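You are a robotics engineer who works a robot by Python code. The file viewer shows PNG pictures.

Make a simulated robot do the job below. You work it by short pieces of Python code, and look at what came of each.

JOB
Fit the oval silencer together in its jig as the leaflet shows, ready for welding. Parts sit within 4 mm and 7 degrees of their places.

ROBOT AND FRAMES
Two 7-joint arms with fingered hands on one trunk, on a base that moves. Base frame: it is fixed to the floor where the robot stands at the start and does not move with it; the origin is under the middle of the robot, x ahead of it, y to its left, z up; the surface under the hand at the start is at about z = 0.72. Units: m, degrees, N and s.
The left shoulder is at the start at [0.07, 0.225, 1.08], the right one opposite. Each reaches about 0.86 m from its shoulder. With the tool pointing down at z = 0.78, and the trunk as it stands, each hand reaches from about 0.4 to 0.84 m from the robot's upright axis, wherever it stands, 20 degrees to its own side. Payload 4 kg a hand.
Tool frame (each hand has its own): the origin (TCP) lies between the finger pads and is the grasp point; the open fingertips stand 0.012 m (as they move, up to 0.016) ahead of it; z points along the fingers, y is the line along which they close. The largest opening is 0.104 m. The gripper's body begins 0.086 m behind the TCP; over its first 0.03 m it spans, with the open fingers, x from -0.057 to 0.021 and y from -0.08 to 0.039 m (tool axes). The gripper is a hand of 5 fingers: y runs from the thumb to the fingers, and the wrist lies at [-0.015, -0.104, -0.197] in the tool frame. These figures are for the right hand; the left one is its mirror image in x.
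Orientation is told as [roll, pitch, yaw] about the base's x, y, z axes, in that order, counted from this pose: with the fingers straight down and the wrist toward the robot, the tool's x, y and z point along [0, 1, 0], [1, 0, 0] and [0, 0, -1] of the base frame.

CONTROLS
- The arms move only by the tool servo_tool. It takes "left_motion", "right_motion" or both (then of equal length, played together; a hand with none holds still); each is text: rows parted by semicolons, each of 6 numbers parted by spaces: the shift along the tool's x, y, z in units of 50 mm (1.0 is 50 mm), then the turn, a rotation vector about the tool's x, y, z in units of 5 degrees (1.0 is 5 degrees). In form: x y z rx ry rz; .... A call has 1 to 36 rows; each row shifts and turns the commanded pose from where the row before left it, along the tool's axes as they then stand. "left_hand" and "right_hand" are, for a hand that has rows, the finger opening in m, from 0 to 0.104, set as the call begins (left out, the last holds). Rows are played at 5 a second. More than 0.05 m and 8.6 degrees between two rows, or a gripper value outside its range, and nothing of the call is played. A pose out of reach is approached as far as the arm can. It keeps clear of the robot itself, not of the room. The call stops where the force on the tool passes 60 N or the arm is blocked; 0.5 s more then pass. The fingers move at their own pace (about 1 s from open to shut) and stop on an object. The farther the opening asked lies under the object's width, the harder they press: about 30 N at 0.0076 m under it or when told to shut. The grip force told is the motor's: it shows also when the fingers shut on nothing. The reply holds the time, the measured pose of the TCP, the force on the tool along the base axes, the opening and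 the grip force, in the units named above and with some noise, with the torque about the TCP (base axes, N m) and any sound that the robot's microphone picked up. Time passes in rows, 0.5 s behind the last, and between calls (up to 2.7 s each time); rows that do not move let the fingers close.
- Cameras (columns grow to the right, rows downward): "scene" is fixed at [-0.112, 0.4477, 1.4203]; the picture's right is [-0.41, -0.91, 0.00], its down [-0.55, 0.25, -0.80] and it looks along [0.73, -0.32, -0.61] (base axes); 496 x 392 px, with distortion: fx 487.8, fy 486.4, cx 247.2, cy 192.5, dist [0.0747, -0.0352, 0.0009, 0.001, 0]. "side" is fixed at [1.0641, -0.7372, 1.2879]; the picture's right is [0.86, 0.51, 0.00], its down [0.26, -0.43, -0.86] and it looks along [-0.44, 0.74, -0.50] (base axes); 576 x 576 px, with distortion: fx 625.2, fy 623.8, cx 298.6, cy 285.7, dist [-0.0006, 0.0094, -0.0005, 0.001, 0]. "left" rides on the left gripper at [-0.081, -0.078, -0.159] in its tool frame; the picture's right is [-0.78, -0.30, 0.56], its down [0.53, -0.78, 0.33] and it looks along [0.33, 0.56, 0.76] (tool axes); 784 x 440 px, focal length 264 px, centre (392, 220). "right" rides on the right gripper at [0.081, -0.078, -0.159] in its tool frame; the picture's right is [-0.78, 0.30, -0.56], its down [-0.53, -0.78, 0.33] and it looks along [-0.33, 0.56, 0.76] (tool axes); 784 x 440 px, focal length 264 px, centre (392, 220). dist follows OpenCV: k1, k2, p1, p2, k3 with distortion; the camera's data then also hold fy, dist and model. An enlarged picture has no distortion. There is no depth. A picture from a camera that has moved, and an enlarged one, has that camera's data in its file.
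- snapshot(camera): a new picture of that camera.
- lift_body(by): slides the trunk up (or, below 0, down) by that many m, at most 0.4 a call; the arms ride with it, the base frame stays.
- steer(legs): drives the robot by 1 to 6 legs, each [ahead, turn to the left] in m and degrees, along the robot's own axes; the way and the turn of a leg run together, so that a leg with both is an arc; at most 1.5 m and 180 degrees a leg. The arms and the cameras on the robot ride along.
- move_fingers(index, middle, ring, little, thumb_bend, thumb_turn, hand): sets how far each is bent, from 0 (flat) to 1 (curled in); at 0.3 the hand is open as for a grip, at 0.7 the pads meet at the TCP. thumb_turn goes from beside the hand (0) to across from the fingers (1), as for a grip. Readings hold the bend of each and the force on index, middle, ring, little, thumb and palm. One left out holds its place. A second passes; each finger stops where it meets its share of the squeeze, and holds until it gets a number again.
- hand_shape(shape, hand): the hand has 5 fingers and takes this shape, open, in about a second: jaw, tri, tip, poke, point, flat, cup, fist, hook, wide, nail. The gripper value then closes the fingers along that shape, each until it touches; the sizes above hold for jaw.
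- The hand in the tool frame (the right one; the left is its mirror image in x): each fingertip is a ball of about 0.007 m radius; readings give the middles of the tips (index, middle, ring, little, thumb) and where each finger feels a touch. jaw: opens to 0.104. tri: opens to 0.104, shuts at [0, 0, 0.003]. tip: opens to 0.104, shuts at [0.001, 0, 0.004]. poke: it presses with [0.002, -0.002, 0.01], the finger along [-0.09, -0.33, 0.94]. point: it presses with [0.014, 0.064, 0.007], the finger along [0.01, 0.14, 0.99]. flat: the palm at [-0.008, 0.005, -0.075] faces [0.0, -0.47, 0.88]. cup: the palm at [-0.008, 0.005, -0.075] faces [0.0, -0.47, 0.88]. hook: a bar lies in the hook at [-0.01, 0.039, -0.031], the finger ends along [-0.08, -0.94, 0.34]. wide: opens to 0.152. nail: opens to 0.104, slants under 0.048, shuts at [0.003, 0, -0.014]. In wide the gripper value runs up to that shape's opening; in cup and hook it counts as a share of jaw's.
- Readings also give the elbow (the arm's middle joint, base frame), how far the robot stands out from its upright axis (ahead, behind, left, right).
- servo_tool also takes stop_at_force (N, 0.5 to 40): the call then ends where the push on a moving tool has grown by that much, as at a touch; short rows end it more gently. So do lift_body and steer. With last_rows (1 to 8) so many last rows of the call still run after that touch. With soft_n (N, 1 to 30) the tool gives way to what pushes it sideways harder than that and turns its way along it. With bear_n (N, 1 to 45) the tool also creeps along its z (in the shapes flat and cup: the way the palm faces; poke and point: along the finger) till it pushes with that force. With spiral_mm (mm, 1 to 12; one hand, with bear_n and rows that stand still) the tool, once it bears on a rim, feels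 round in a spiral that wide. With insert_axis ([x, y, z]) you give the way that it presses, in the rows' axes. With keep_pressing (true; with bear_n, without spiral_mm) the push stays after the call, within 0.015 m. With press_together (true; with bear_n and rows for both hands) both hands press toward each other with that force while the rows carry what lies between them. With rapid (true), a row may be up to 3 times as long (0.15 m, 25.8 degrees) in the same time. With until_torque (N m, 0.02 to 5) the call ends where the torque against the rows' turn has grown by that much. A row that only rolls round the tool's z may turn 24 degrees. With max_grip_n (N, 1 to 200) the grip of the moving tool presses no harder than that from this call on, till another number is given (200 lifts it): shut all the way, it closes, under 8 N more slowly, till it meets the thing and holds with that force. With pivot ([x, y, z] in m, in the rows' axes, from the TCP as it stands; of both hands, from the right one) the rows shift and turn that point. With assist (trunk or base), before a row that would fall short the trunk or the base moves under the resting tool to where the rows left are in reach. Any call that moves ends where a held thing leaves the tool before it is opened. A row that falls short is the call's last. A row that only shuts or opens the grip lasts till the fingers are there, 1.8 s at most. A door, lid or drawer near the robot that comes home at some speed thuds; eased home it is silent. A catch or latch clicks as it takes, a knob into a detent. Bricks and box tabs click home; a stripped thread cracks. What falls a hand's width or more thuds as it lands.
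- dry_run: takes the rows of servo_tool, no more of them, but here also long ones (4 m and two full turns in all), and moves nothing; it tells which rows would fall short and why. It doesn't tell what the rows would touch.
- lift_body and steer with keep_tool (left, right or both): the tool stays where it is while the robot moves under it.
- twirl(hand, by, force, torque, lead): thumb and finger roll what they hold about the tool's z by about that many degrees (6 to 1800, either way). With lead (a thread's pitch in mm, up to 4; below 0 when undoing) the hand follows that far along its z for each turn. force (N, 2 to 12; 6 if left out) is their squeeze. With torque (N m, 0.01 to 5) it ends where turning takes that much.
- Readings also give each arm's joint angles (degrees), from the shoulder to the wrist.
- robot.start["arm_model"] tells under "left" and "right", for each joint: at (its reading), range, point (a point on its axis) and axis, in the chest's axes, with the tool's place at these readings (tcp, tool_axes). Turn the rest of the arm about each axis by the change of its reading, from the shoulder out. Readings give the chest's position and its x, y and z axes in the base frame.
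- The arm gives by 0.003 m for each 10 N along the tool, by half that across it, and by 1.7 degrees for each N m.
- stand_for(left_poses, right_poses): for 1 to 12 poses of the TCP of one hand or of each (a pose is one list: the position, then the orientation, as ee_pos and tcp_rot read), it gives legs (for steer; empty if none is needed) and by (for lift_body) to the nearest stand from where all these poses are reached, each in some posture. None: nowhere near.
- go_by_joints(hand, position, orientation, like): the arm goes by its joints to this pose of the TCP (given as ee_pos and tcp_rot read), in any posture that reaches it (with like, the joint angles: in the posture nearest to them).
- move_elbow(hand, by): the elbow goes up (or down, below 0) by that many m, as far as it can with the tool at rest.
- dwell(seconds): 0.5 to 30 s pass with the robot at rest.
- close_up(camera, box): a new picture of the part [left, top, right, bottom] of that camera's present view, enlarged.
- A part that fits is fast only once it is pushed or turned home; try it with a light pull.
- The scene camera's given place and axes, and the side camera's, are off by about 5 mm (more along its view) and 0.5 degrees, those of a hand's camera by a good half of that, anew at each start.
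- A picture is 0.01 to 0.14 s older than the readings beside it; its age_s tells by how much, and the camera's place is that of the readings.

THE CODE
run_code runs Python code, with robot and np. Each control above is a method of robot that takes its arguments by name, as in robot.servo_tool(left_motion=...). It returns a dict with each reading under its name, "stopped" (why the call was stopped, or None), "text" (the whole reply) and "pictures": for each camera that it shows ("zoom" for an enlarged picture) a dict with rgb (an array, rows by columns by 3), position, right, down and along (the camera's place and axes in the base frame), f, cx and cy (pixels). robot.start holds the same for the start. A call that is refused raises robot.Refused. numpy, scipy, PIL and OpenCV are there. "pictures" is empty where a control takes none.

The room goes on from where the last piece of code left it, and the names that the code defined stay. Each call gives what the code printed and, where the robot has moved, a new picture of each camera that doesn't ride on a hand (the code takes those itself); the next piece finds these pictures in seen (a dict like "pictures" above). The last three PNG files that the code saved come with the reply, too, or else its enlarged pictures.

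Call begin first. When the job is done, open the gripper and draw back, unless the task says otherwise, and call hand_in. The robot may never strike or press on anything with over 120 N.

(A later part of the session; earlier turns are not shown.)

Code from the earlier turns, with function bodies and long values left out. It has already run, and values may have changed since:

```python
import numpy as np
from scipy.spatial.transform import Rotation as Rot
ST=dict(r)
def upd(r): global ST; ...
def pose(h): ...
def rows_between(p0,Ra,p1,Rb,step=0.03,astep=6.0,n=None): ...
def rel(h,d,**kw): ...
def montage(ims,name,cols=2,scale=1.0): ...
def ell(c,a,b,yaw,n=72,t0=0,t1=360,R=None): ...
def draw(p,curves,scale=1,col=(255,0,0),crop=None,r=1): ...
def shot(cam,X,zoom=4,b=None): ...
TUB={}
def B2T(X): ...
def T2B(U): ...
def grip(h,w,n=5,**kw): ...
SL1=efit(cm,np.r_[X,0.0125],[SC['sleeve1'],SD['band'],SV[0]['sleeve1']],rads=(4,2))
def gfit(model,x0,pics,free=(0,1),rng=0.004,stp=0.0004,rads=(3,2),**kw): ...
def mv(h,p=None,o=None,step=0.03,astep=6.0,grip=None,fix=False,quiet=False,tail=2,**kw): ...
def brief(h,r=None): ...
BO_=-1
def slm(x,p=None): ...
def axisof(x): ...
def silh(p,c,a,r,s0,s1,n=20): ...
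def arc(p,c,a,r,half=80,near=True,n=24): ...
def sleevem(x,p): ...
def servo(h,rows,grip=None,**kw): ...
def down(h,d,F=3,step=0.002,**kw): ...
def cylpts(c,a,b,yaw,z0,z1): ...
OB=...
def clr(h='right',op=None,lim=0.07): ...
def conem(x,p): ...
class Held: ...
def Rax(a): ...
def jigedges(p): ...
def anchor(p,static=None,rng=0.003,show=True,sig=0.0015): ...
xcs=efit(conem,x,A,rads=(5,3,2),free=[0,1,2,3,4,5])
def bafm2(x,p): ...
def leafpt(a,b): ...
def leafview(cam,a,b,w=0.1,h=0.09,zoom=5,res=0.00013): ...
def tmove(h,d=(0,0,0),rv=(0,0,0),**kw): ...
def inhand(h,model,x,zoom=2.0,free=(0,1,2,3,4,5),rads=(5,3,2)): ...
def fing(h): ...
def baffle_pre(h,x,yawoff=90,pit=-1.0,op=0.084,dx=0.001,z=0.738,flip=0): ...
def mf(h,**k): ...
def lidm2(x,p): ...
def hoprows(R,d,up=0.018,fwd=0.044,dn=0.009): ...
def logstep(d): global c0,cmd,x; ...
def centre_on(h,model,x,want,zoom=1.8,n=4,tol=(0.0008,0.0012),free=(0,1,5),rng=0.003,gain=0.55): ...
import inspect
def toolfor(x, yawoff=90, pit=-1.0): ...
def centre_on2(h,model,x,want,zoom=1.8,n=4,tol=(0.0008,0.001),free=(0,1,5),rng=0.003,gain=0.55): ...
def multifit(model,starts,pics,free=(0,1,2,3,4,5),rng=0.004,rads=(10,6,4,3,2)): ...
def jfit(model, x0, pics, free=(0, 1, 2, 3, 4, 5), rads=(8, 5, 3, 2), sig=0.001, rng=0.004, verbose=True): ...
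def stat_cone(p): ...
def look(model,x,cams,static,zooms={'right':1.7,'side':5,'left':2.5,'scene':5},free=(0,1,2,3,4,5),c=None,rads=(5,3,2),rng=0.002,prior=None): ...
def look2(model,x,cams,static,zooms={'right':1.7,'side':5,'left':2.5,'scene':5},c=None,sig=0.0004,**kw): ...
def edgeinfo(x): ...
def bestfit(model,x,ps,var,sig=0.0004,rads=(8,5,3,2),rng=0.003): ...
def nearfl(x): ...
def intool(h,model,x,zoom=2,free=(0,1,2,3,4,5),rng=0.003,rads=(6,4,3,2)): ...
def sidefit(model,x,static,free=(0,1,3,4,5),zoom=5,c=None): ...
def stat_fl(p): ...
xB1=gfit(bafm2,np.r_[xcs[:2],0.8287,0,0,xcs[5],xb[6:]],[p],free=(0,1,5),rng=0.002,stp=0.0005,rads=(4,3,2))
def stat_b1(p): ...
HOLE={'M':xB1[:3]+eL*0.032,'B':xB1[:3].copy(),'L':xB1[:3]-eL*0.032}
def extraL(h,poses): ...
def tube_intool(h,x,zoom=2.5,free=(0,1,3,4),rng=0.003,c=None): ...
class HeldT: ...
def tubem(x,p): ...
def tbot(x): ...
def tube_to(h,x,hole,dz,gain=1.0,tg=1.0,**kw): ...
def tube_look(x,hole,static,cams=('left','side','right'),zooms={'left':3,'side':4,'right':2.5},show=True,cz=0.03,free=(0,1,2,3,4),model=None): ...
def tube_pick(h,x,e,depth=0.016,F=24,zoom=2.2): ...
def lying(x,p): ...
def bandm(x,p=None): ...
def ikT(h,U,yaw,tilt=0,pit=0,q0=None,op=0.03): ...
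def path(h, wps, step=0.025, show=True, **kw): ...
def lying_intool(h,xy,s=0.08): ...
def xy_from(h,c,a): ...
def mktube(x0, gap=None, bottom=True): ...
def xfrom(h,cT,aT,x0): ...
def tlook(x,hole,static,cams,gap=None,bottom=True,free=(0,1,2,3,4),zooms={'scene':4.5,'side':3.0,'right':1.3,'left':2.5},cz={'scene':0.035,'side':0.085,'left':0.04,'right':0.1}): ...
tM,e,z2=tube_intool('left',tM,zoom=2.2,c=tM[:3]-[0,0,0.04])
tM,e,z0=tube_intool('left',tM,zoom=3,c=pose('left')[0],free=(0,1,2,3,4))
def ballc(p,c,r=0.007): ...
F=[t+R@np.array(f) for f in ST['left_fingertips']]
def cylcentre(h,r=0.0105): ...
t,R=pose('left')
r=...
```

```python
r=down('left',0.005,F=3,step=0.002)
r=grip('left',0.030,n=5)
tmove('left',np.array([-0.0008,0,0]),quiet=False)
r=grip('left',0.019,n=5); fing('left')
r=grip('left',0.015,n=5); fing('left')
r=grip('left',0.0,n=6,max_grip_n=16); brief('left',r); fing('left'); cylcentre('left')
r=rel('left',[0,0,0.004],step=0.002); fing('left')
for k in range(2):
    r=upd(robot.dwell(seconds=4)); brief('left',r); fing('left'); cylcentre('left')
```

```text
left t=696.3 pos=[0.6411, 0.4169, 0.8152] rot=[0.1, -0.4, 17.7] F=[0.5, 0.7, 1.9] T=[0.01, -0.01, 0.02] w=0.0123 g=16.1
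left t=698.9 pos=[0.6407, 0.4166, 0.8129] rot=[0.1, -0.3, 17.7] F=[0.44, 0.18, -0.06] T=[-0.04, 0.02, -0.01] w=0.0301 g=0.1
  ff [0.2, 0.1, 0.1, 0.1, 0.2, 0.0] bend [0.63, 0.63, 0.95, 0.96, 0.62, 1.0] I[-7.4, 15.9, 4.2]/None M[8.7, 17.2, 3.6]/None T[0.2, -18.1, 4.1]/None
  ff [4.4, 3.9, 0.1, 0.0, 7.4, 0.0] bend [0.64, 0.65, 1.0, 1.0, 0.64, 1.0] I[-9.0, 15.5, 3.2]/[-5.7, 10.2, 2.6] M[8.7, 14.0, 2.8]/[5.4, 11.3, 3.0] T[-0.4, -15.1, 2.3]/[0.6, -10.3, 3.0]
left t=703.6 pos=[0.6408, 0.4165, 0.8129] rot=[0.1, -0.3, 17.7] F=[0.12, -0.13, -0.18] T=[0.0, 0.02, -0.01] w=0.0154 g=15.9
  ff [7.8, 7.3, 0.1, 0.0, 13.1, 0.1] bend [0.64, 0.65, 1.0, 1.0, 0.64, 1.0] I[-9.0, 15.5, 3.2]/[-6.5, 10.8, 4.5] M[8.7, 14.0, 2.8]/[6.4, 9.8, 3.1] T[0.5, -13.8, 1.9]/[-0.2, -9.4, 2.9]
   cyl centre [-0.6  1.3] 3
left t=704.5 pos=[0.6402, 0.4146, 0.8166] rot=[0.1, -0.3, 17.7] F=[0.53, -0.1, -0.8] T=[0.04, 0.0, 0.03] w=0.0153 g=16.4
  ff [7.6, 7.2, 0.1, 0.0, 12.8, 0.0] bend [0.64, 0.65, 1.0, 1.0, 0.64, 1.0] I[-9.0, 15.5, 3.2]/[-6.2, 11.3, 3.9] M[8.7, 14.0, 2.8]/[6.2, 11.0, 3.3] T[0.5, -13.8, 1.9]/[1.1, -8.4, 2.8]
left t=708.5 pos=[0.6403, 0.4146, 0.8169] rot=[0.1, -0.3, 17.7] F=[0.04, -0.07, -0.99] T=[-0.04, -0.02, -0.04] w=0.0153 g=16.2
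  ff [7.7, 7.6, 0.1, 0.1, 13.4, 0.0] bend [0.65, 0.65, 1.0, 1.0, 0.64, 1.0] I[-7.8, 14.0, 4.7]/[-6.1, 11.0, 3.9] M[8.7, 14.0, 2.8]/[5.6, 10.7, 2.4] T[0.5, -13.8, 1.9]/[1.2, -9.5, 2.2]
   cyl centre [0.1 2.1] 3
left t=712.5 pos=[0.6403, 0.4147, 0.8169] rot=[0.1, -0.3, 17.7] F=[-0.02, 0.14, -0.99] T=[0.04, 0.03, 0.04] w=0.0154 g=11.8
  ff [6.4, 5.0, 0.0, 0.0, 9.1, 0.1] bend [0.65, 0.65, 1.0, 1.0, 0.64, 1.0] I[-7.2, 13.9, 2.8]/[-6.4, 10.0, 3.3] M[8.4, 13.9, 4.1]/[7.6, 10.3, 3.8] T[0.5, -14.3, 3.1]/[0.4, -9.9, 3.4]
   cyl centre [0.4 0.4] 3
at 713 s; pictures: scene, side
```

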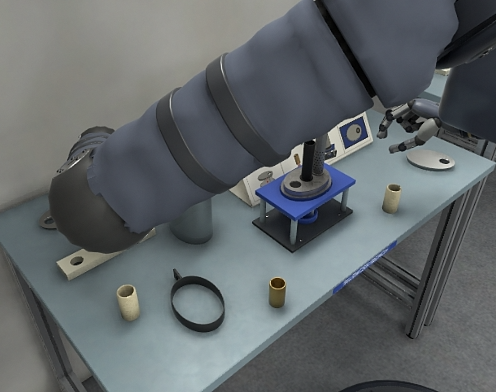

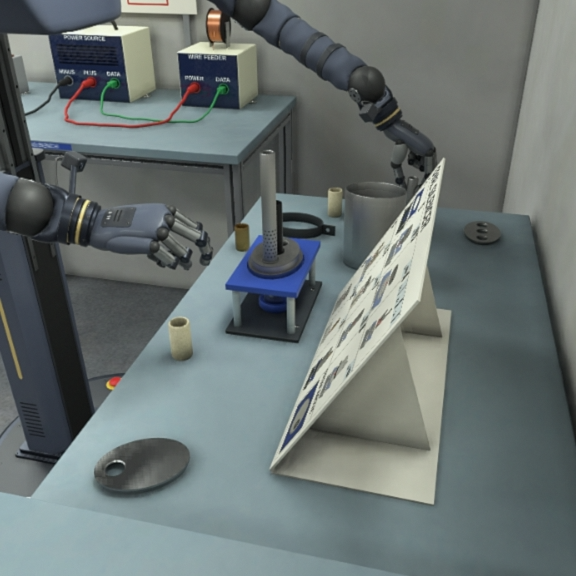

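```python
del OB['tubeM']
tM=np.r_[pose('left')[0]+[0,0,0.0225],0,0,0.0107,0.0094,0.0789+0.0145,0.0134,0.0918+0.0145]
H=HeldT('left',tM)
for w in [((0.735,0.20,0.89),0),((0.60,0.15,0.90),-5),((0.555,0.02,0.945),-10),((0.5477,-0.1264,0.94),-10)]:
    path('left',[w],step=0.014); fing('left')
xx,ps,m=tlook(H.now(),HOLE['M'],stat_b1,('left','side','right'),(0.0,0.035),zooms={'left':2.5,'side':4,'right':2.5},cz={'left':0.05,'side':0.05,'right':0.05}); H=HeldT('left',xx)
montage([draw(p,m(xx,p)) for p in ps],'m.png',2)
```

```text
T [0.7354 0.2008 0.8915] elbow [0.37 0.36 1.17] q [44, 47, -64, 82, 37, -47, 43] {}
  ff [8.2, 7.5, 0.0, 0.0, 13.0, 0.0] bend [0.65, 0.65, 1.0, 1.0, 0.64, 1.0] I[-7.2, 13.9, 2.8]/[-5.9, 10.3, 2.4] M[9.1, 14.3, 2.8]/[5.6, 10.3, 3.3] T[0.7, -15.2, 2.9]/[0.8, -10.1, 3.3]
  T [0.6013 0.1498 0.9006] elbow [0.3  0.4  1.17] q [32, 58, -64, 113, 22, -55, 60] {'shell': (0.07, 0)}
  ff [8.8, 7.8, 0.1, 0.0, 13.3, 0.1] bend [0.65, 0.65, 1.0, 1.0, 0.64, 1.0] I[-7.2, 13.9, 2.8]/[-5.7, 9.7, 3.2] M[9.1, 14.3, 2.8]/[5.7, 9.6, 3.4] T[-0.8, -15.5, 2.9]/[-0.1, -10.5, 3.1]
  T [0.5564 0.0191 0.9438] elbow [0.34 0.34 1.13] q [35, 43, -68, 125, 15, -77, 64] {}
  ff [8.2, 7.8, 0.0, 0.1, 13.5, 0.0] bend [0.65, 0.65, 1.0, 1.0, 0.64, 1.0] I[-7.2, 13.9, 2.8]/[-6.5, 9.7, 2.6] M[8.2, 14.3, 3.1]/[6.3, 9.4, 4.3] T[0.0, -14.9, 2.6]/[0.6, -9.0, 3.3]
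  T [ 0.5465 -0.1273  0.9397] elbow [0.39 0.21 1.08] q [38, 17, -75, 113, 7, -91, 68] {'tubeL': (0.033, 10), 'tubeB': (0.019, 0)}
  ff [8.8, 7.8, 0.0, 0.0, 13.6, 0.0] bend [0.65, 0.65, 1.0, 1.0, 0.65, 1.0] I[-7.2, 13.9, 2.8]/[-7.3, 10.4, 3.1] M[8.0, 13.6, 2.9]/[4.6, 10.2, 4.4] T[-1.5, -14.6, 3.3]/[-0.2, -10.2, 3.3]
 pic 0 inl 48/84 med 0.42; pic 1 inl 42/118 med 0.42; pic 2 inl 45/118 med 0.38;
  bottom [-1.94 -4.13 26.76] lean [1.81 1.38] top z 0.9617
at 723 s; pictures: scene, side, m.png
```

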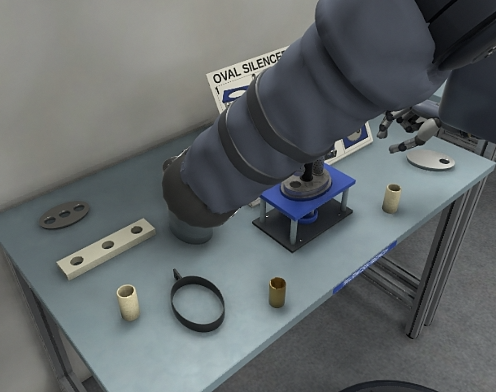

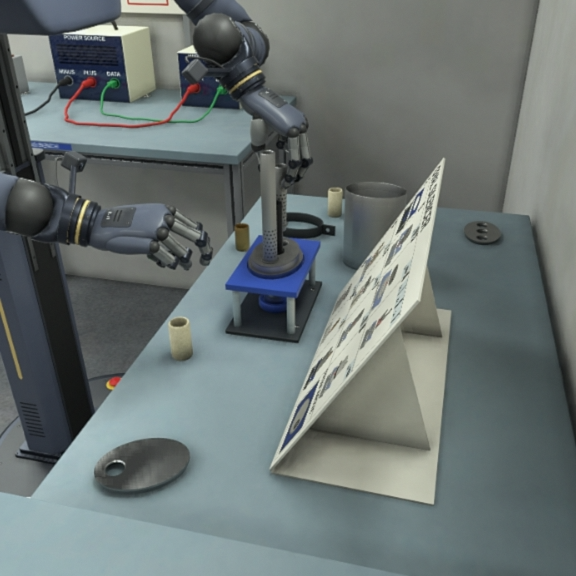

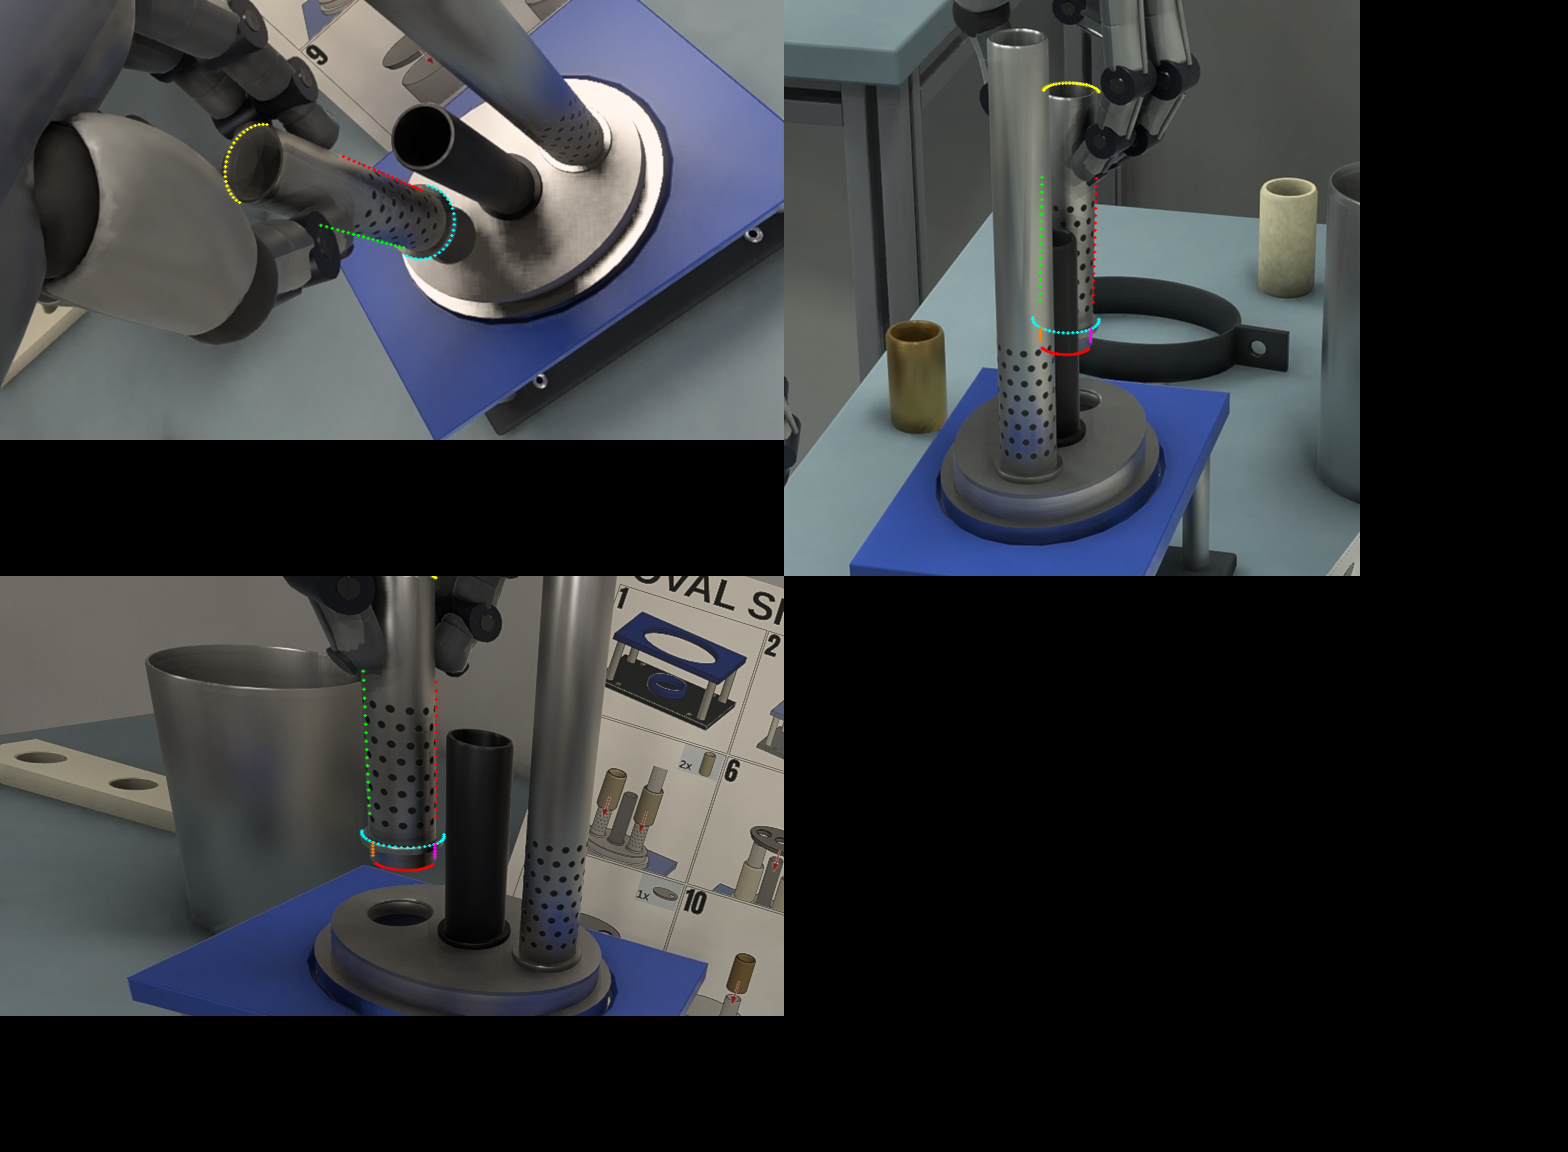

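```python
def stat_b2(p): 
    b=bafm2(xB1,p); return jigedges(p)+[conem(xcs,p)[2],b[0],b[3]]
KW=dict(zooms={'left':2.5,'side':4,'right':2.5},cz={'left':0.04,'side':0.045,'right':0.045})
tube_to('left',xx,HOLE['M'],0.010,step=0.006,astep=2); clr('left')
xx,ps,m=tlook(H.now(),HOLE['M'],stat_b2,('left','side','right'),(0.0,0.035),**KW); H=HeldT('left',xx)
for k in range(4):
    tube_to('left',xx,HOLE['M'],0.003,gain=0.65,tg=0.5,step=0.003,quiet=True)
    xx,ps,m=tlook(H.now(),HOLE['M'],stat_b2,('left','side','right'),(0.0,0.035),**KW); H=HeldT('left',xx)
    e=B2T(tbot(xx)-HOLE['M'])
    if np.hypot(e[0],e[1])<0.0008: break
ims=[draw(p,m(xx,p)) for p in ps]
if np.hypot(e[0],e[1])<0.0011:
    r=down('left',0.014,F=4,step=0.0012); fing('left')
    x=H.now(); print(B2T(tbot(x)-HOLE['M'])*1000)
    xx,ps,m=tlook(x,HOLE['M'],stat_b2,('left','side','right'),(0.0,0.035),bottom=False,**KW); H=HeldT('left',xx)
montage(ims+[ps[2]['rgb']],'m.png',2)
```

```text
left t=723.6 pos=[0.5577, 0.045, 0.9235] rot=[2.0, -1.4, 7.6] F=[-0.27, 0.31, -1.37] T=[0.01, -0.03, -0.01] w=0.0147 g=16.1
  T [ 0.5452 -0.1257  0.9235] elbow [0.38 0.2  1.08] q [36, 17, -77, 111, 3, -89, 68] {'tubeL': (0.027, 10), 'tubeB': (0.007, 0)}
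 pic 0 inl 55/84 med 0.32; pic 1 inl 36/118 med 0.56; pic 2 inl 72/118 med 0.47;
  bottom [-1.9   0.14  9.71] lean [2.01 0.06] top z 0.9446
 pic 0 inl 45/84 med 0.42; pic 1 inl 52/118 med 0.58; pic 2 inl 74/118 med 0.39;
  bottom [-0.24  1.11  3.98] lean [ 0.39 -0.57] top z 0.9390
 pic 0 inl 48/84 med 0.44; pic 1 inl 45/118 med 0.52; pic 2 inl 65/118 med 0.39;
  bottom [0.71 0.31 2.63] lean [-0.14 -0.28] top z 0.9376
left t=727.1 pos=[0.5579, 0.0456, 0.9129] rot=[1.7, -2.9, 7.6] F=[-0.8, -1.3, 0.3] T=[-0.01, -0.01, 0.0] w=0.0149 g=16.2 STOPPED: stopped in row 6 (left hand): the force on the tool changed by as much as was asked; the commanded pose now lies on the row's line, as far along as the tool got | stopped in row 6 (left hand): the force on the tool changed by as much as was asked; the commanded pose now lies on the row's line, as far along as the tool got
  ff [8.5, 7.8, 0.0, 0.0, 14.0, 0.1] bend [0.65, 0.65, 1.0, 1.0, 0.64, 1.0] I[-8.0, 14.1, 3.6]/[-6.0, 10.5, 4.3] M[9.7, 14.5, 2.9]/[5.8, 10.0, 3.8] T[-0.3, -14.0, 2.7]/[0.6, -9.0, 2.1]
[-0.281   1.1482 -0.3715]
 pic 0 inl 49/84 med 0.47; pic 1 inl 47/84 med 0.47; pic 2 inl 44/84 med 0.65;
  bottom [1.21 1.15 0.35] lean [-0.72 -0.91] top z 0.9353
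at 727 s; pictures: scene, side, m.png
```

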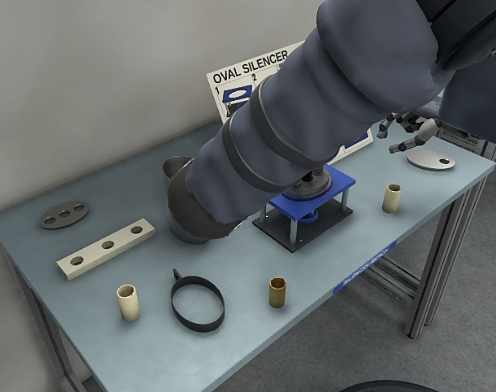

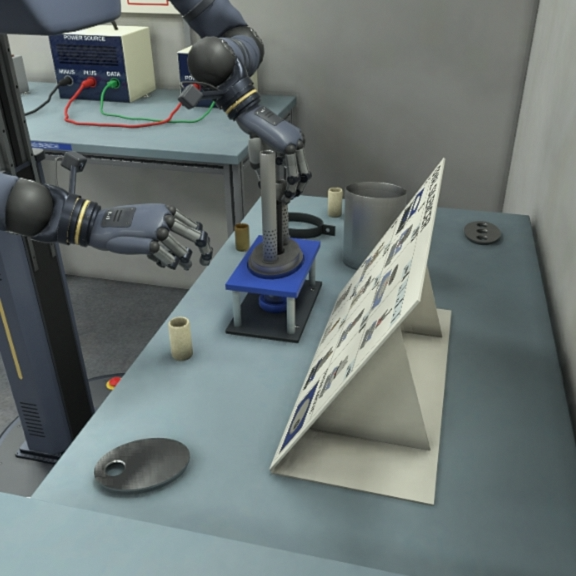

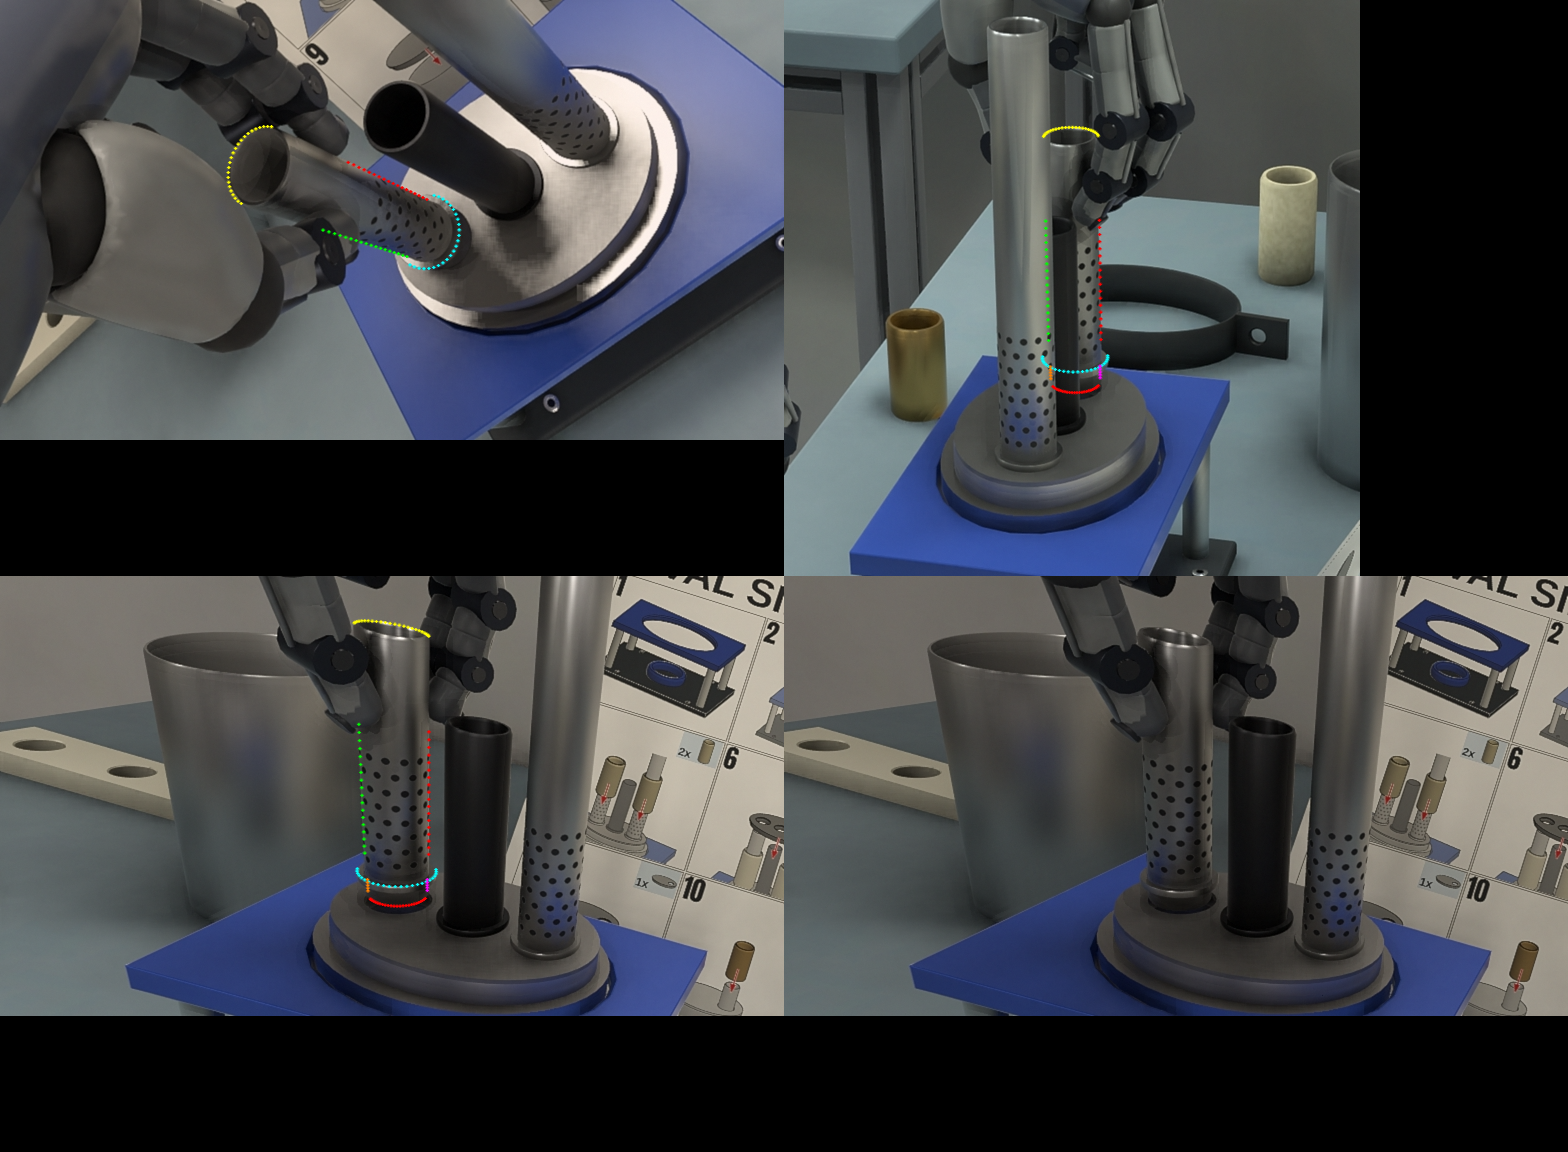

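```python
t,R=pose('left'); d=T2B(np.array([-0.0010,-0.0012,0.0008]))
r=servo('left',rows_between(t,R,t+d,R)+[np.zeros(6)]*2); brief('left',r)
xx,ps,m=tlook(H.now(),HOLE['M'],stat_b2,('left','side','right'),(0.0,0.035),**KW); H=HeldT('left',xx)
r=down('left',0.012,F=4,step=0.0012); fing('left'); clr('left')
x=H.now(); print(B2T(tbot(x)-HOLE['M'])*1000)
xx,ps,m=tlook(x,HOLE['M'],stat_b2,('left','side','right'),(0.0,0.035),bottom=False,**KW); H=HeldT('left',xx)
montage([ps[0]['rgb'],ps[2]['rgb']],'m.png',2)
```

```text
left t=727.8 pos=[0.5565, 0.0447, 0.9139] rot=[1.7, -2.9, 7.6] F=[-0.08, -0.03, -1.07] T=[0.0, 0.03, 0.0] w=0.0149 g=16.1
 pic 0 inl 54/84 med 0.36; pic 1 inl 38/118 med 0.71; pic 2 inl 55/118 med 0.79;
  bottom [-0.23 -0.05 -0.57] lean [-0.24  0.12] top z 0.9344
left t=730.4 pos=[0.5581, 0.044, 0.9063] rot=[1.7, -2.9, 7.6] F=[0.4, -0.6, 0.0] T=[0.0, 0.0, -0.01] w=0.0161 g=15.8 STOPPED: stopped in row 10 (left hand): the force on the tool changed by as much as was asked; the commanded pose now lies on the row's line, as far along as the tool got | stopped in row 10 (left hand): the force on the tool changed by as much as was asked; the commanded pose now lies on the row's line, as far along as the tool got
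  ff [8.3, 8.6, 0.1, 0.0, 14.1, 0.1] bend [0.65, 0.65, 1.0, 1.0, 0.64, 1.0] I[-8.0, 14.1, 3.6]/[-7.5, 10.4, 3.4] M[9.7, 14.5, 2.9]/[6.5, 10.7, 3.8] T[-0.1, -14.2, 2.0]/[1.1, -9.4, 2.0]
  T [ 0.5453 -0.1268  0.9063] elbow [0.37 0.21 1.07] q [34, 17, -78, 109, 0, -86, 70] {'tubeL': (0.025, 10), 'tubeB': (0.004, 0), 'cone': (0.067, 4)}
[ 1.0785 -1.2052 -8.17  ]
 pic 0 inl 61/84 med 0.34; pic 1 inl 30/84 med 0.73; pic 2 inl 45/84 med 0.54;
  bottom [-0.42 -0.92 -7.06] lean [-0.47 -0.23] top z 0.9279
at 730 s; pictures: scene, side, m.png
```

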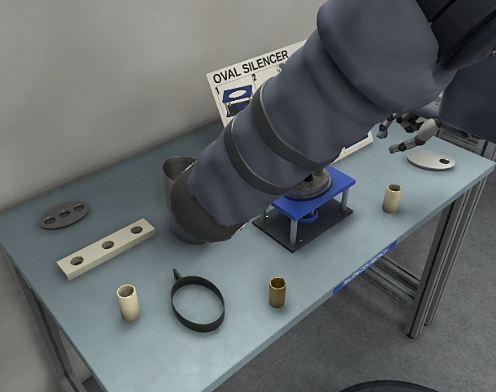

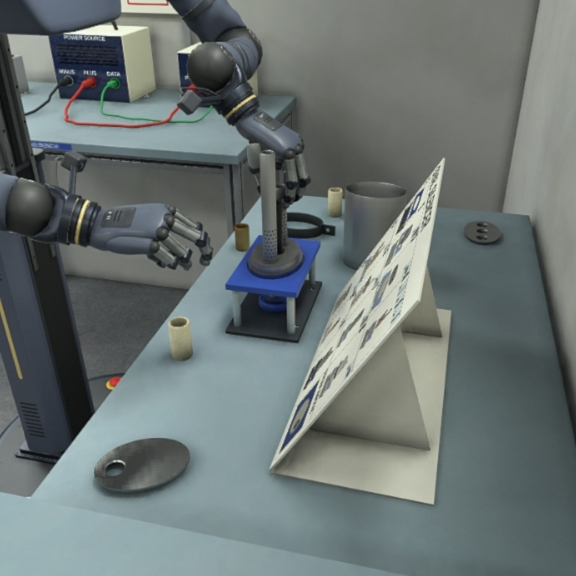

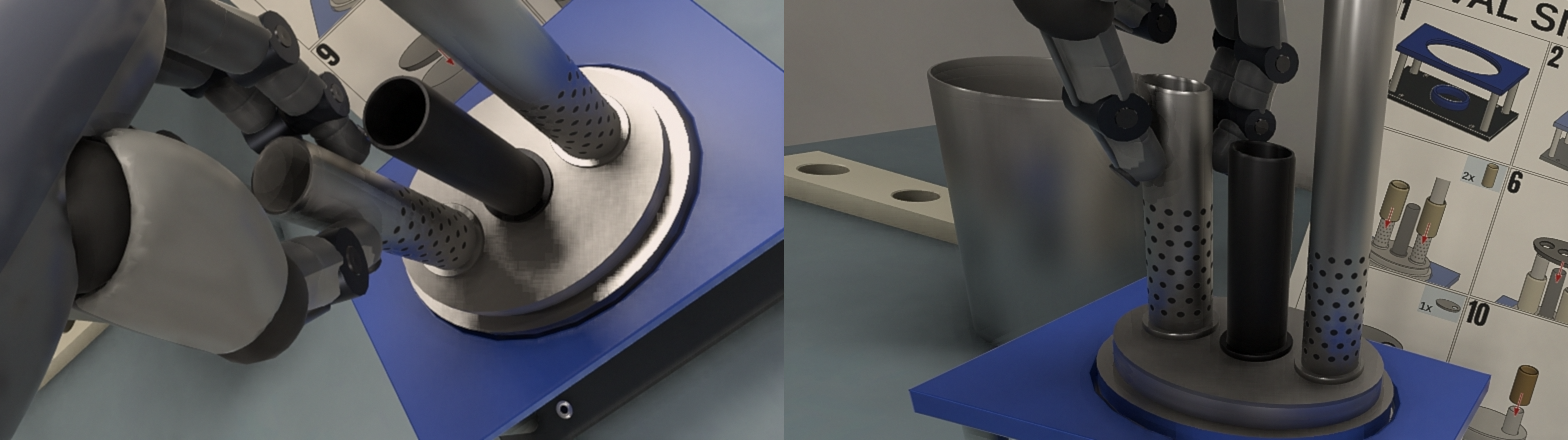

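```python
tMj=xx.copy()
r=grip('left',0.042,n=5); fing('left')
rel('left',[0,0,0.045],step=0.008,stop_at_force=3)
OB['tubeM']=cylpts(B2T(HOLE['M']),0.0105,0.0105,0,0.83,0.928)
path('left',[((0.55,-0.02,0.97),-5),((0.57,0.24,0.90),0),((0.572,0.251,0.81),0)],step=0.025,grip=0.054)
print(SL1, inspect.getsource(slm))
s1=np.r_[SL1[:2],0.7805,0,0,0.0155,0.0128,0.06]
def intool_cyl(h,model,x,zoom=2.5,free=(0,1),rng=0.004,c=None):
    z=shot(h,x[:3]-axisof(x)*0.02 if c is None else c,zoom); xx=gfit(model,x,[z],free=free,rng=rng,stp=0.0005,rads=(6,4,3,2)); t,R=pose(h)
    e=R.T@(xx[:3]-t); print('  top in tool',(e*1000).round(2),'axis',(R.T@axisof(xx)).round(3),'tilt',xx[3:5].round(2),'z %.4f'%xx[2]); return xx,e,z
s1,e,z=intool_cyl('left',sleevem,s1)
ps=[shot('right',HOLE['B']+[0,0,0.08],1.8),shot('side',HOLE['B']+[0,0,0.08],3.5)]
montage([draw(z,sleevem(s1,z))]+[p['rgb'] for p in ps],'m.png',2)
```

```text
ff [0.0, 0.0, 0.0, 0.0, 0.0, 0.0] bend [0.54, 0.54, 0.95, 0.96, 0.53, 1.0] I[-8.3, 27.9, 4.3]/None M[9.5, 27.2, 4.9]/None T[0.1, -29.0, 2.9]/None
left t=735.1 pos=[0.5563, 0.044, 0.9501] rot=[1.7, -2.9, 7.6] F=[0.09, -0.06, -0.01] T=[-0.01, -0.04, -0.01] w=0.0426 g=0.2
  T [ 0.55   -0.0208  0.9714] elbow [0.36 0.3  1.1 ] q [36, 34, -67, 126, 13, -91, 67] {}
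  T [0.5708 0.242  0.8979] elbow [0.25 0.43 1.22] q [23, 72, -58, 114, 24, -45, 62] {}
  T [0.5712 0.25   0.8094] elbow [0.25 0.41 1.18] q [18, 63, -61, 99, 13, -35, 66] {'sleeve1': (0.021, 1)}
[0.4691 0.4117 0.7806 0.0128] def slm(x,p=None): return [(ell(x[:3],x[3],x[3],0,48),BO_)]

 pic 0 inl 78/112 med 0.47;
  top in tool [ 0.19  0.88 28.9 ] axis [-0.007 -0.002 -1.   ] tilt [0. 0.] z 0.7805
at 741 s; pictures: scene, side, m.png
```

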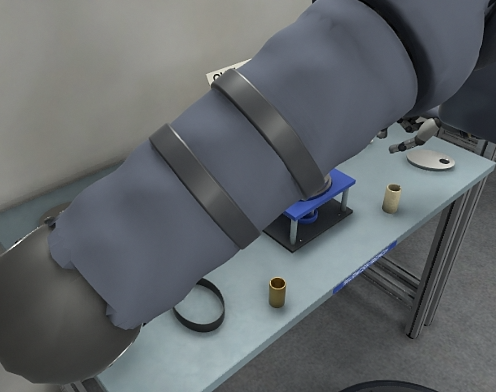

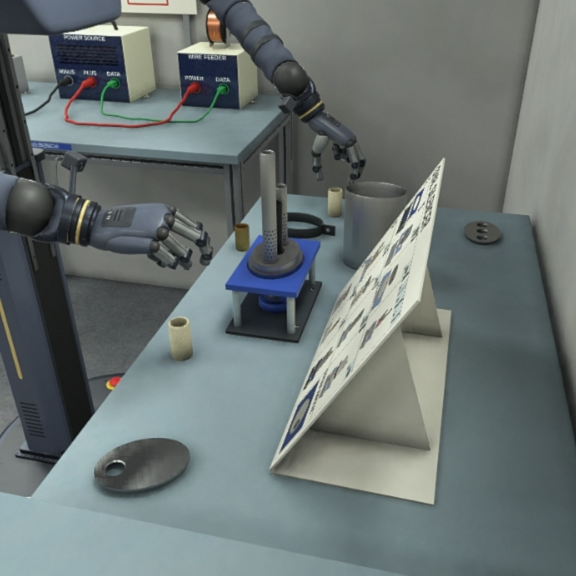

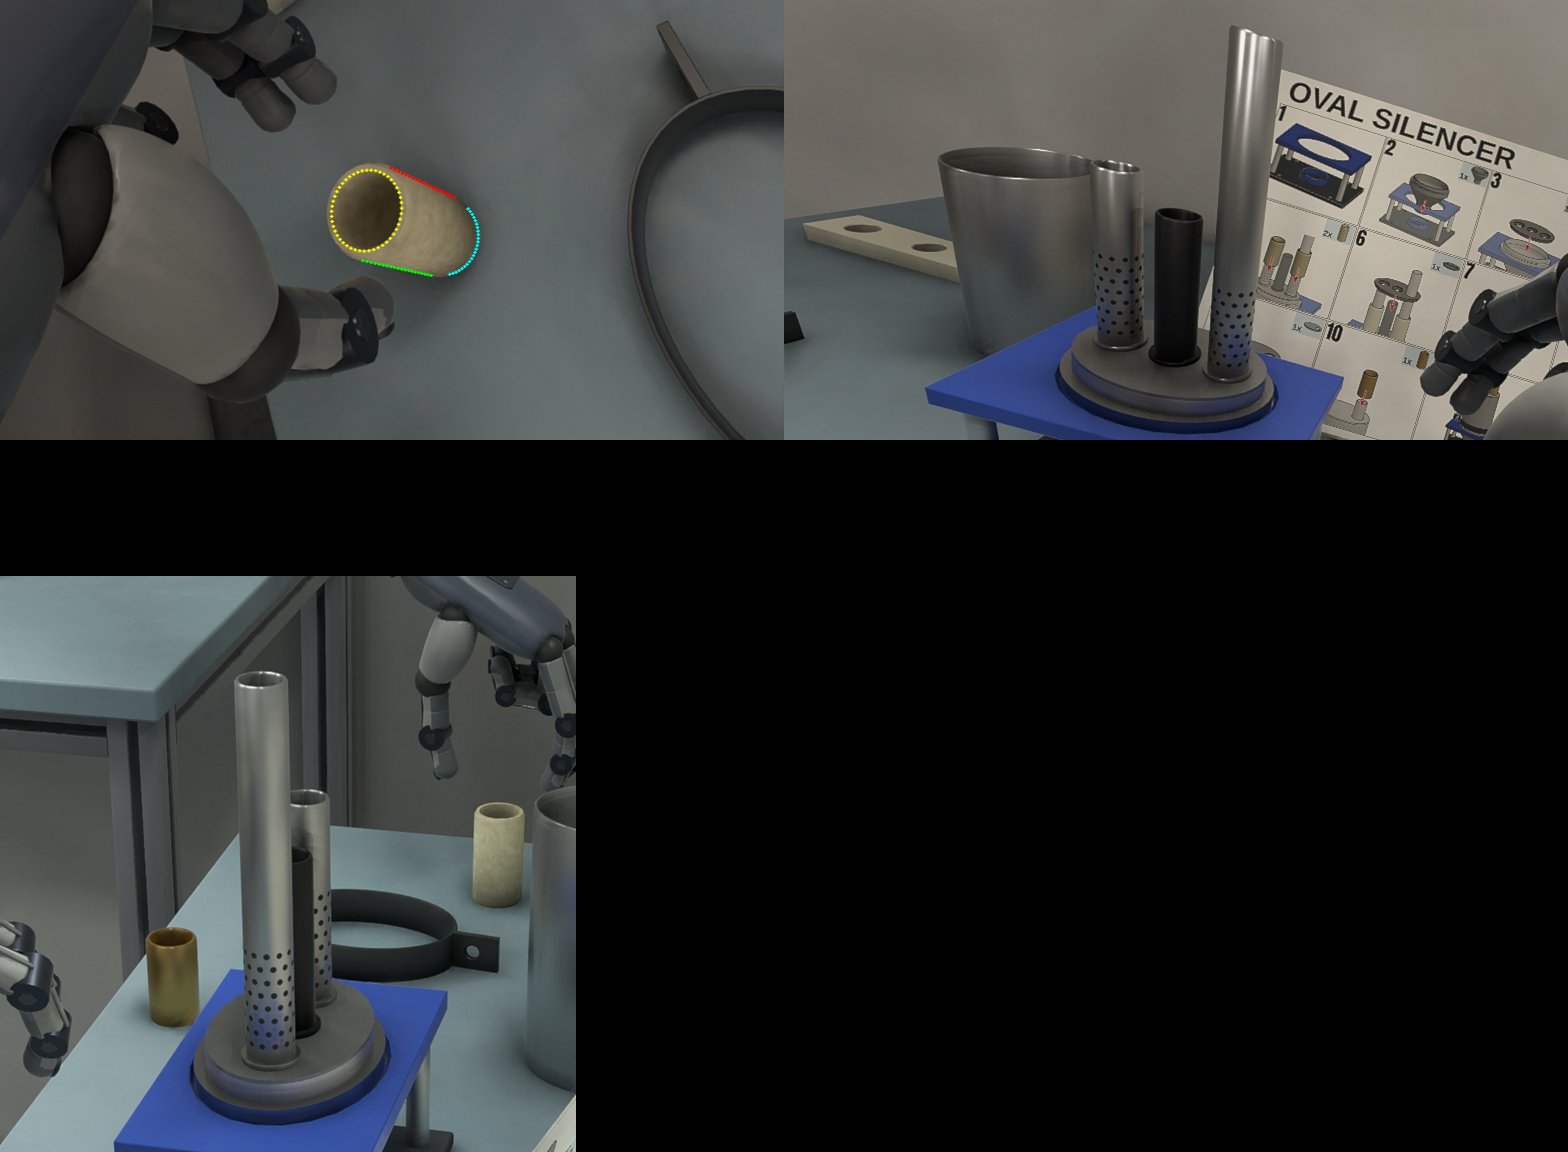

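```python
def cyl_pick(h,model,x,e,depth,dia,F,want=(-0.0011,0.0018),lift=0.01):
    t,R=pose(h); mv(h,t+R@np.array([e[0]-want[0],e[1]-want[1],e[2]+depth]),R,step=0.006,stop_at_force=3)
    for k in range(3):
        x,e,z=intool_cyl(h,model,x)
        d=np.array([e[0]-want[0],e[1]-want[1],0])
        if abs(d[0])<0.0009 and abs(d[1])<0.0013 or k==2: break
        tmove(h,d*0.6,quiet=True)
    for w in (dia+0.004,dia-0.001,dia-0.005): r=grip(h,w,n=4,max_grip_n=F)
    fing(h); r=grip(h,0.0,n=5,max_grip_n=F); brief(h,r); fing(h); cylcentre(h,dia/2)
    r=rel(h,[0,0,lift],step=0.004); fing(h); x=x.copy(); x[2]+=lift
    return intool_cyl(h,model,x,free=(0,1,3,4))
s1,e,z=cyl_pick('left',sleevem,s1,e,0.010,0.031,10)
montage([draw(z,sleevem(s1,z)),shot('side',s1[:3],6)['rgb']],'m.png',2)
```

```text
left t=742.9 pos=[0.4683, 0.4123, 0.7711] rot=[-0.3, 0.1, 17.3] F=[-0.14, 0.45, 0.08] T=[0.01, -0.02, -0.01] w=0.0522 g=0.0
 pic 0 inl 60/112 med 0.31;
  top in tool [-2.01  0.3  -9.39] axis [-0.005 -0.002 -1.   ] tilt [0. 0.] z 0.7805
 pic 0 inl 71/112 med 0.30;
  top in tool [-0.76  1.89 -9.4 ] axis [-0.005 -0.002 -1.   ] tilt [0. 0.] z 0.7805
  ff [0.5, 1.4, 0.0, 0.0, 1.7, 0.0] bend [0.6, 0.59, 0.98, 0.98, 0.6, 1.0] I[-9.1, 20.1, 3.3]/[-6.6, 14.0, 3.9] M[8.1, 20.5, 3.8]/[8.1, 15.7, 4.5] T[-0.1, -21.4, 2.5]/[1.4, -13.4, 3.6]
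left t=749.3 pos=[0.4675, 0.4108, 0.771] rot=[-0.3, 0.1, 17.3] F=[0.16, -0.03, 0.15] T=[-0.01, 0.01, 0.0] w=0.0264 g=10.1
  ff [3.6, 5.5, 0.1, 0.1, 9.4, 0.0] bend [0.61, 0.6, 1.0, 1.0, 0.6, 1.0] I[-8.3, 18.8, 4.2]/[-6.7, 14.7, 4.7] M[8.4, 21.5, 4.3]/[7.4, 16.5, 3.9] T[-0.1, -19.4, 2.2]/[0.8, -14.1, 3.1]
   cyl centre [2.1 1.2] 3
left t=750.4 pos=[0.469, 0.4105, 0.781] rot=[-0.2, 0.0, 17.5] F=[-0.06, -0.41, -0.2] T=[0.02, 0.01, 0.0] w=0.0257 g=10.0
  ff [3.4, 5.9, 0.0, 0.0, 9.6, 0.0] bend [0.61, 0.6, 1.0, 1.0, 0.6, 1.0] I[-8.2, 19.1, 3.8]/[-6.6, 14.5, 3.5] M[8.4, 21.5, 4.3]/[8.0, 15.1, 4.0] T[-0.1, -19.4, 2.2]/[0.7, -14.0, 3.0]
 pic 0 inl 62/112 med 0.35;
  top in tool [ 0.87  1.9  -9.5 ] axis [ 0.001  0.008 -1.   ] tilt [0.38 0.38] z 0.7905
at 750 s; pictures: scene, side, m.png
```

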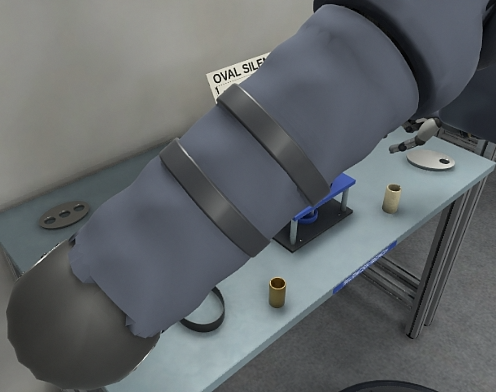

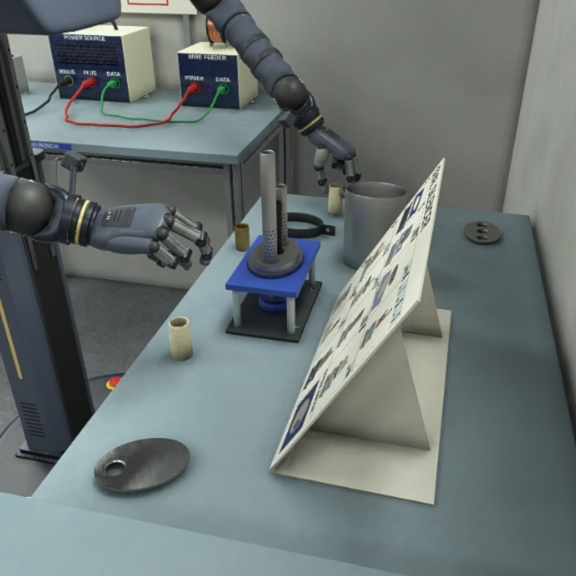

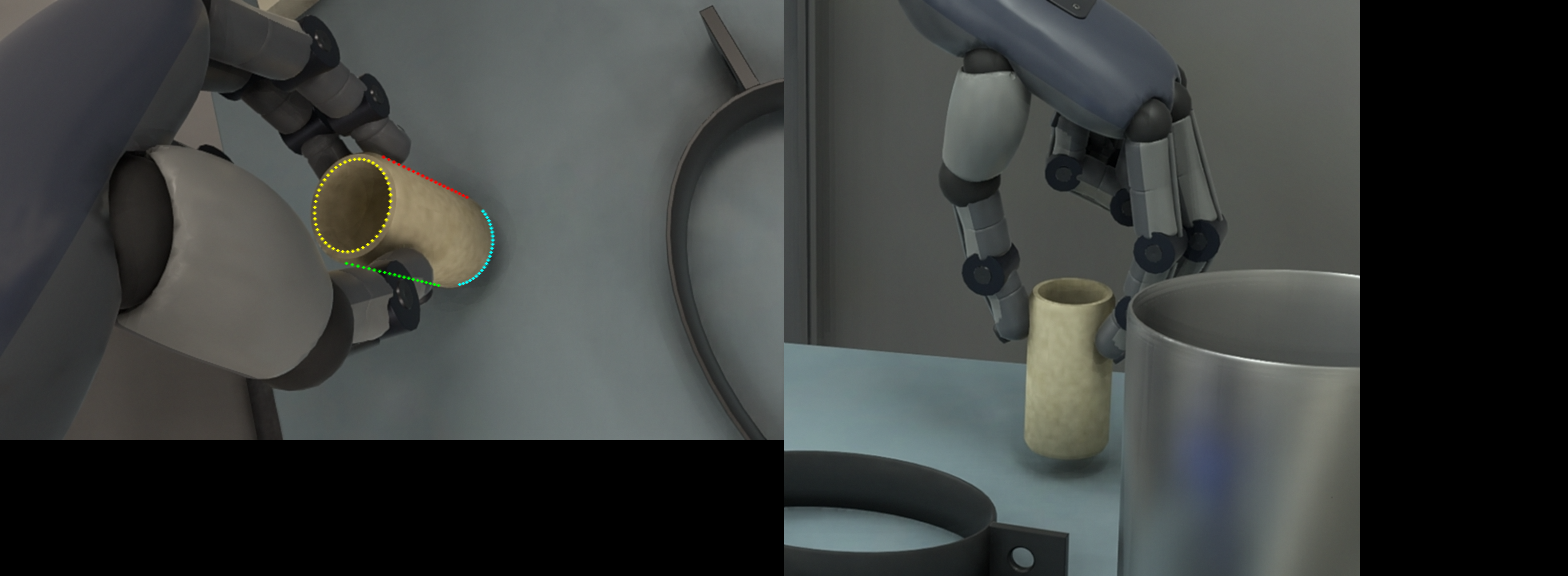

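```python
del OB['sleeve1']; H=HeldT('left',s1)
path('left',[((0.572,0.24,0.90),0),((0.555,0.03,1.0),0),((0.5477,-0.1264,0.995),0)],step=0.018); fing('left')
def topm(Lv):
    def m(x,p):
        a=axisof(x); c=x[:3]; out=silh(p,c,a,x[5],-Lv,-0.002,20)
        out.append(arc(p,c,a,x[5]-0.0003,80,near=False)); out.append(arc(p,c,a,x[5]-0.0008,70,near=True)); return out
    return m
def sleevem2(x,p):
    a=axisof(x); c=x[:3]
    return silh(p,c,a,x[5],-x[7]+0.003,-0.003 if p['cam']==HAND[0] else -0.022,20)+[arc(p,c-a*x[7],a,x[5]-0.0009,60)]+([(ell(c,x[6],x[6],0,48,R=Rax(a)),BO_)] if p['cam'] in (HAND[0],'side','scene') else [])
HAND=['left']
def pair_look(x,model,tx,Lv,static,cams,c,zooms,tfree=(0,1),L=None):
    ps=[anchor(shot(cam,c,zooms[cam]),static,show=False) for cam in cams]
    tp=[p for p in ps if p['cam']!=HAND[0]] 
    t2=gfit(topm(Lv),tx,tp,free=tfree,rng=0.002,stp=0.0005,rads=(5,3,2))
    xx=gfit(model,x,ps,free=(0,1,2,3,4),rng=0.003,stp=0.0005,rads=(8,5,3,2))
    b=xx[:3]-axisof(xx)*(L or xx[7]); print('  tube top',B2T(t2[:3]),'bottom-top',(B2T(b-t2[:3])*1000).round(2),'lean',np.degrees(B2T(axisof(xx))[:2]).round(2)); return xx,t2,ps
def cyl_to(h,x,L,tgt,dz,gain=1.0,tg=1.0,**kw):
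    y=np.zeros(10); y[:5]=x[:5]; y[9]=L; return tube_to(h,y,tgt,dz,gain,tg,**kw)
tM0=np.r_[HOLE['M'][:2],0.928,0,0,0.0107]
xx,t2,ps=pair_look(H.now(),sleevem2,tM0,0.04,stat_b2,('left','side','right'),tM0[:3]+[0,0,-0.02],{'left':1.8,'side':3.2,'right':1.6},tfree=(0,1,2))
montage([draw(p,sleevem2(xx,p)+topm(0.04)(t2,p)) for p in ps],'m.png',2)
```

```text
T [0.5708 0.2409 0.9001] elbow [0.24 0.44 1.22] q [23, 72, -58, 114, 23, -44, 63] {}
  T [0.5565 0.029  0.9999] elbow [0.36 0.33 1.13] q [37, 41, -62, 131, 18, -94, 69] {}
  T [ 0.5479 -0.1274  0.9952] elbow [0.41 0.18 1.09] q [42, 12, -72, 116, 8, -106, 74] {'tubeL': (0.039, 0), 'tubeM': (0.056, 4)}
  ff [3.0, 6.6, 0.1, 0.1, 9.8, 0.0] bend [0.6, 0.6, 1.0, 1.0, 0.6, 1.0] I[-8.2, 19.1, 3.8]/[-7.4, 14.8, 4.3] M[9.2, 20.9, 3.1]/[7.9, 17.3, 2.2] T[-0.1, -19.4, 2.2]/[0.4, -14.3, 1.2]
 pic 0 inl 47/88 med 0.21; pic 1 inl 52/88 med 0.39;
 pic 0 inl 59/112 med 0.56; pic 1 inl 50/112 med 0.42; pic 2 inl 50/64 med 0.52;
  tube top [ 0.547  -0.1264  0.9282] bottom-top [ 2.32  2.09 15.77] lean [ 0.85 -1.53]
at 758 s; pictures: scene, side, m.png
```

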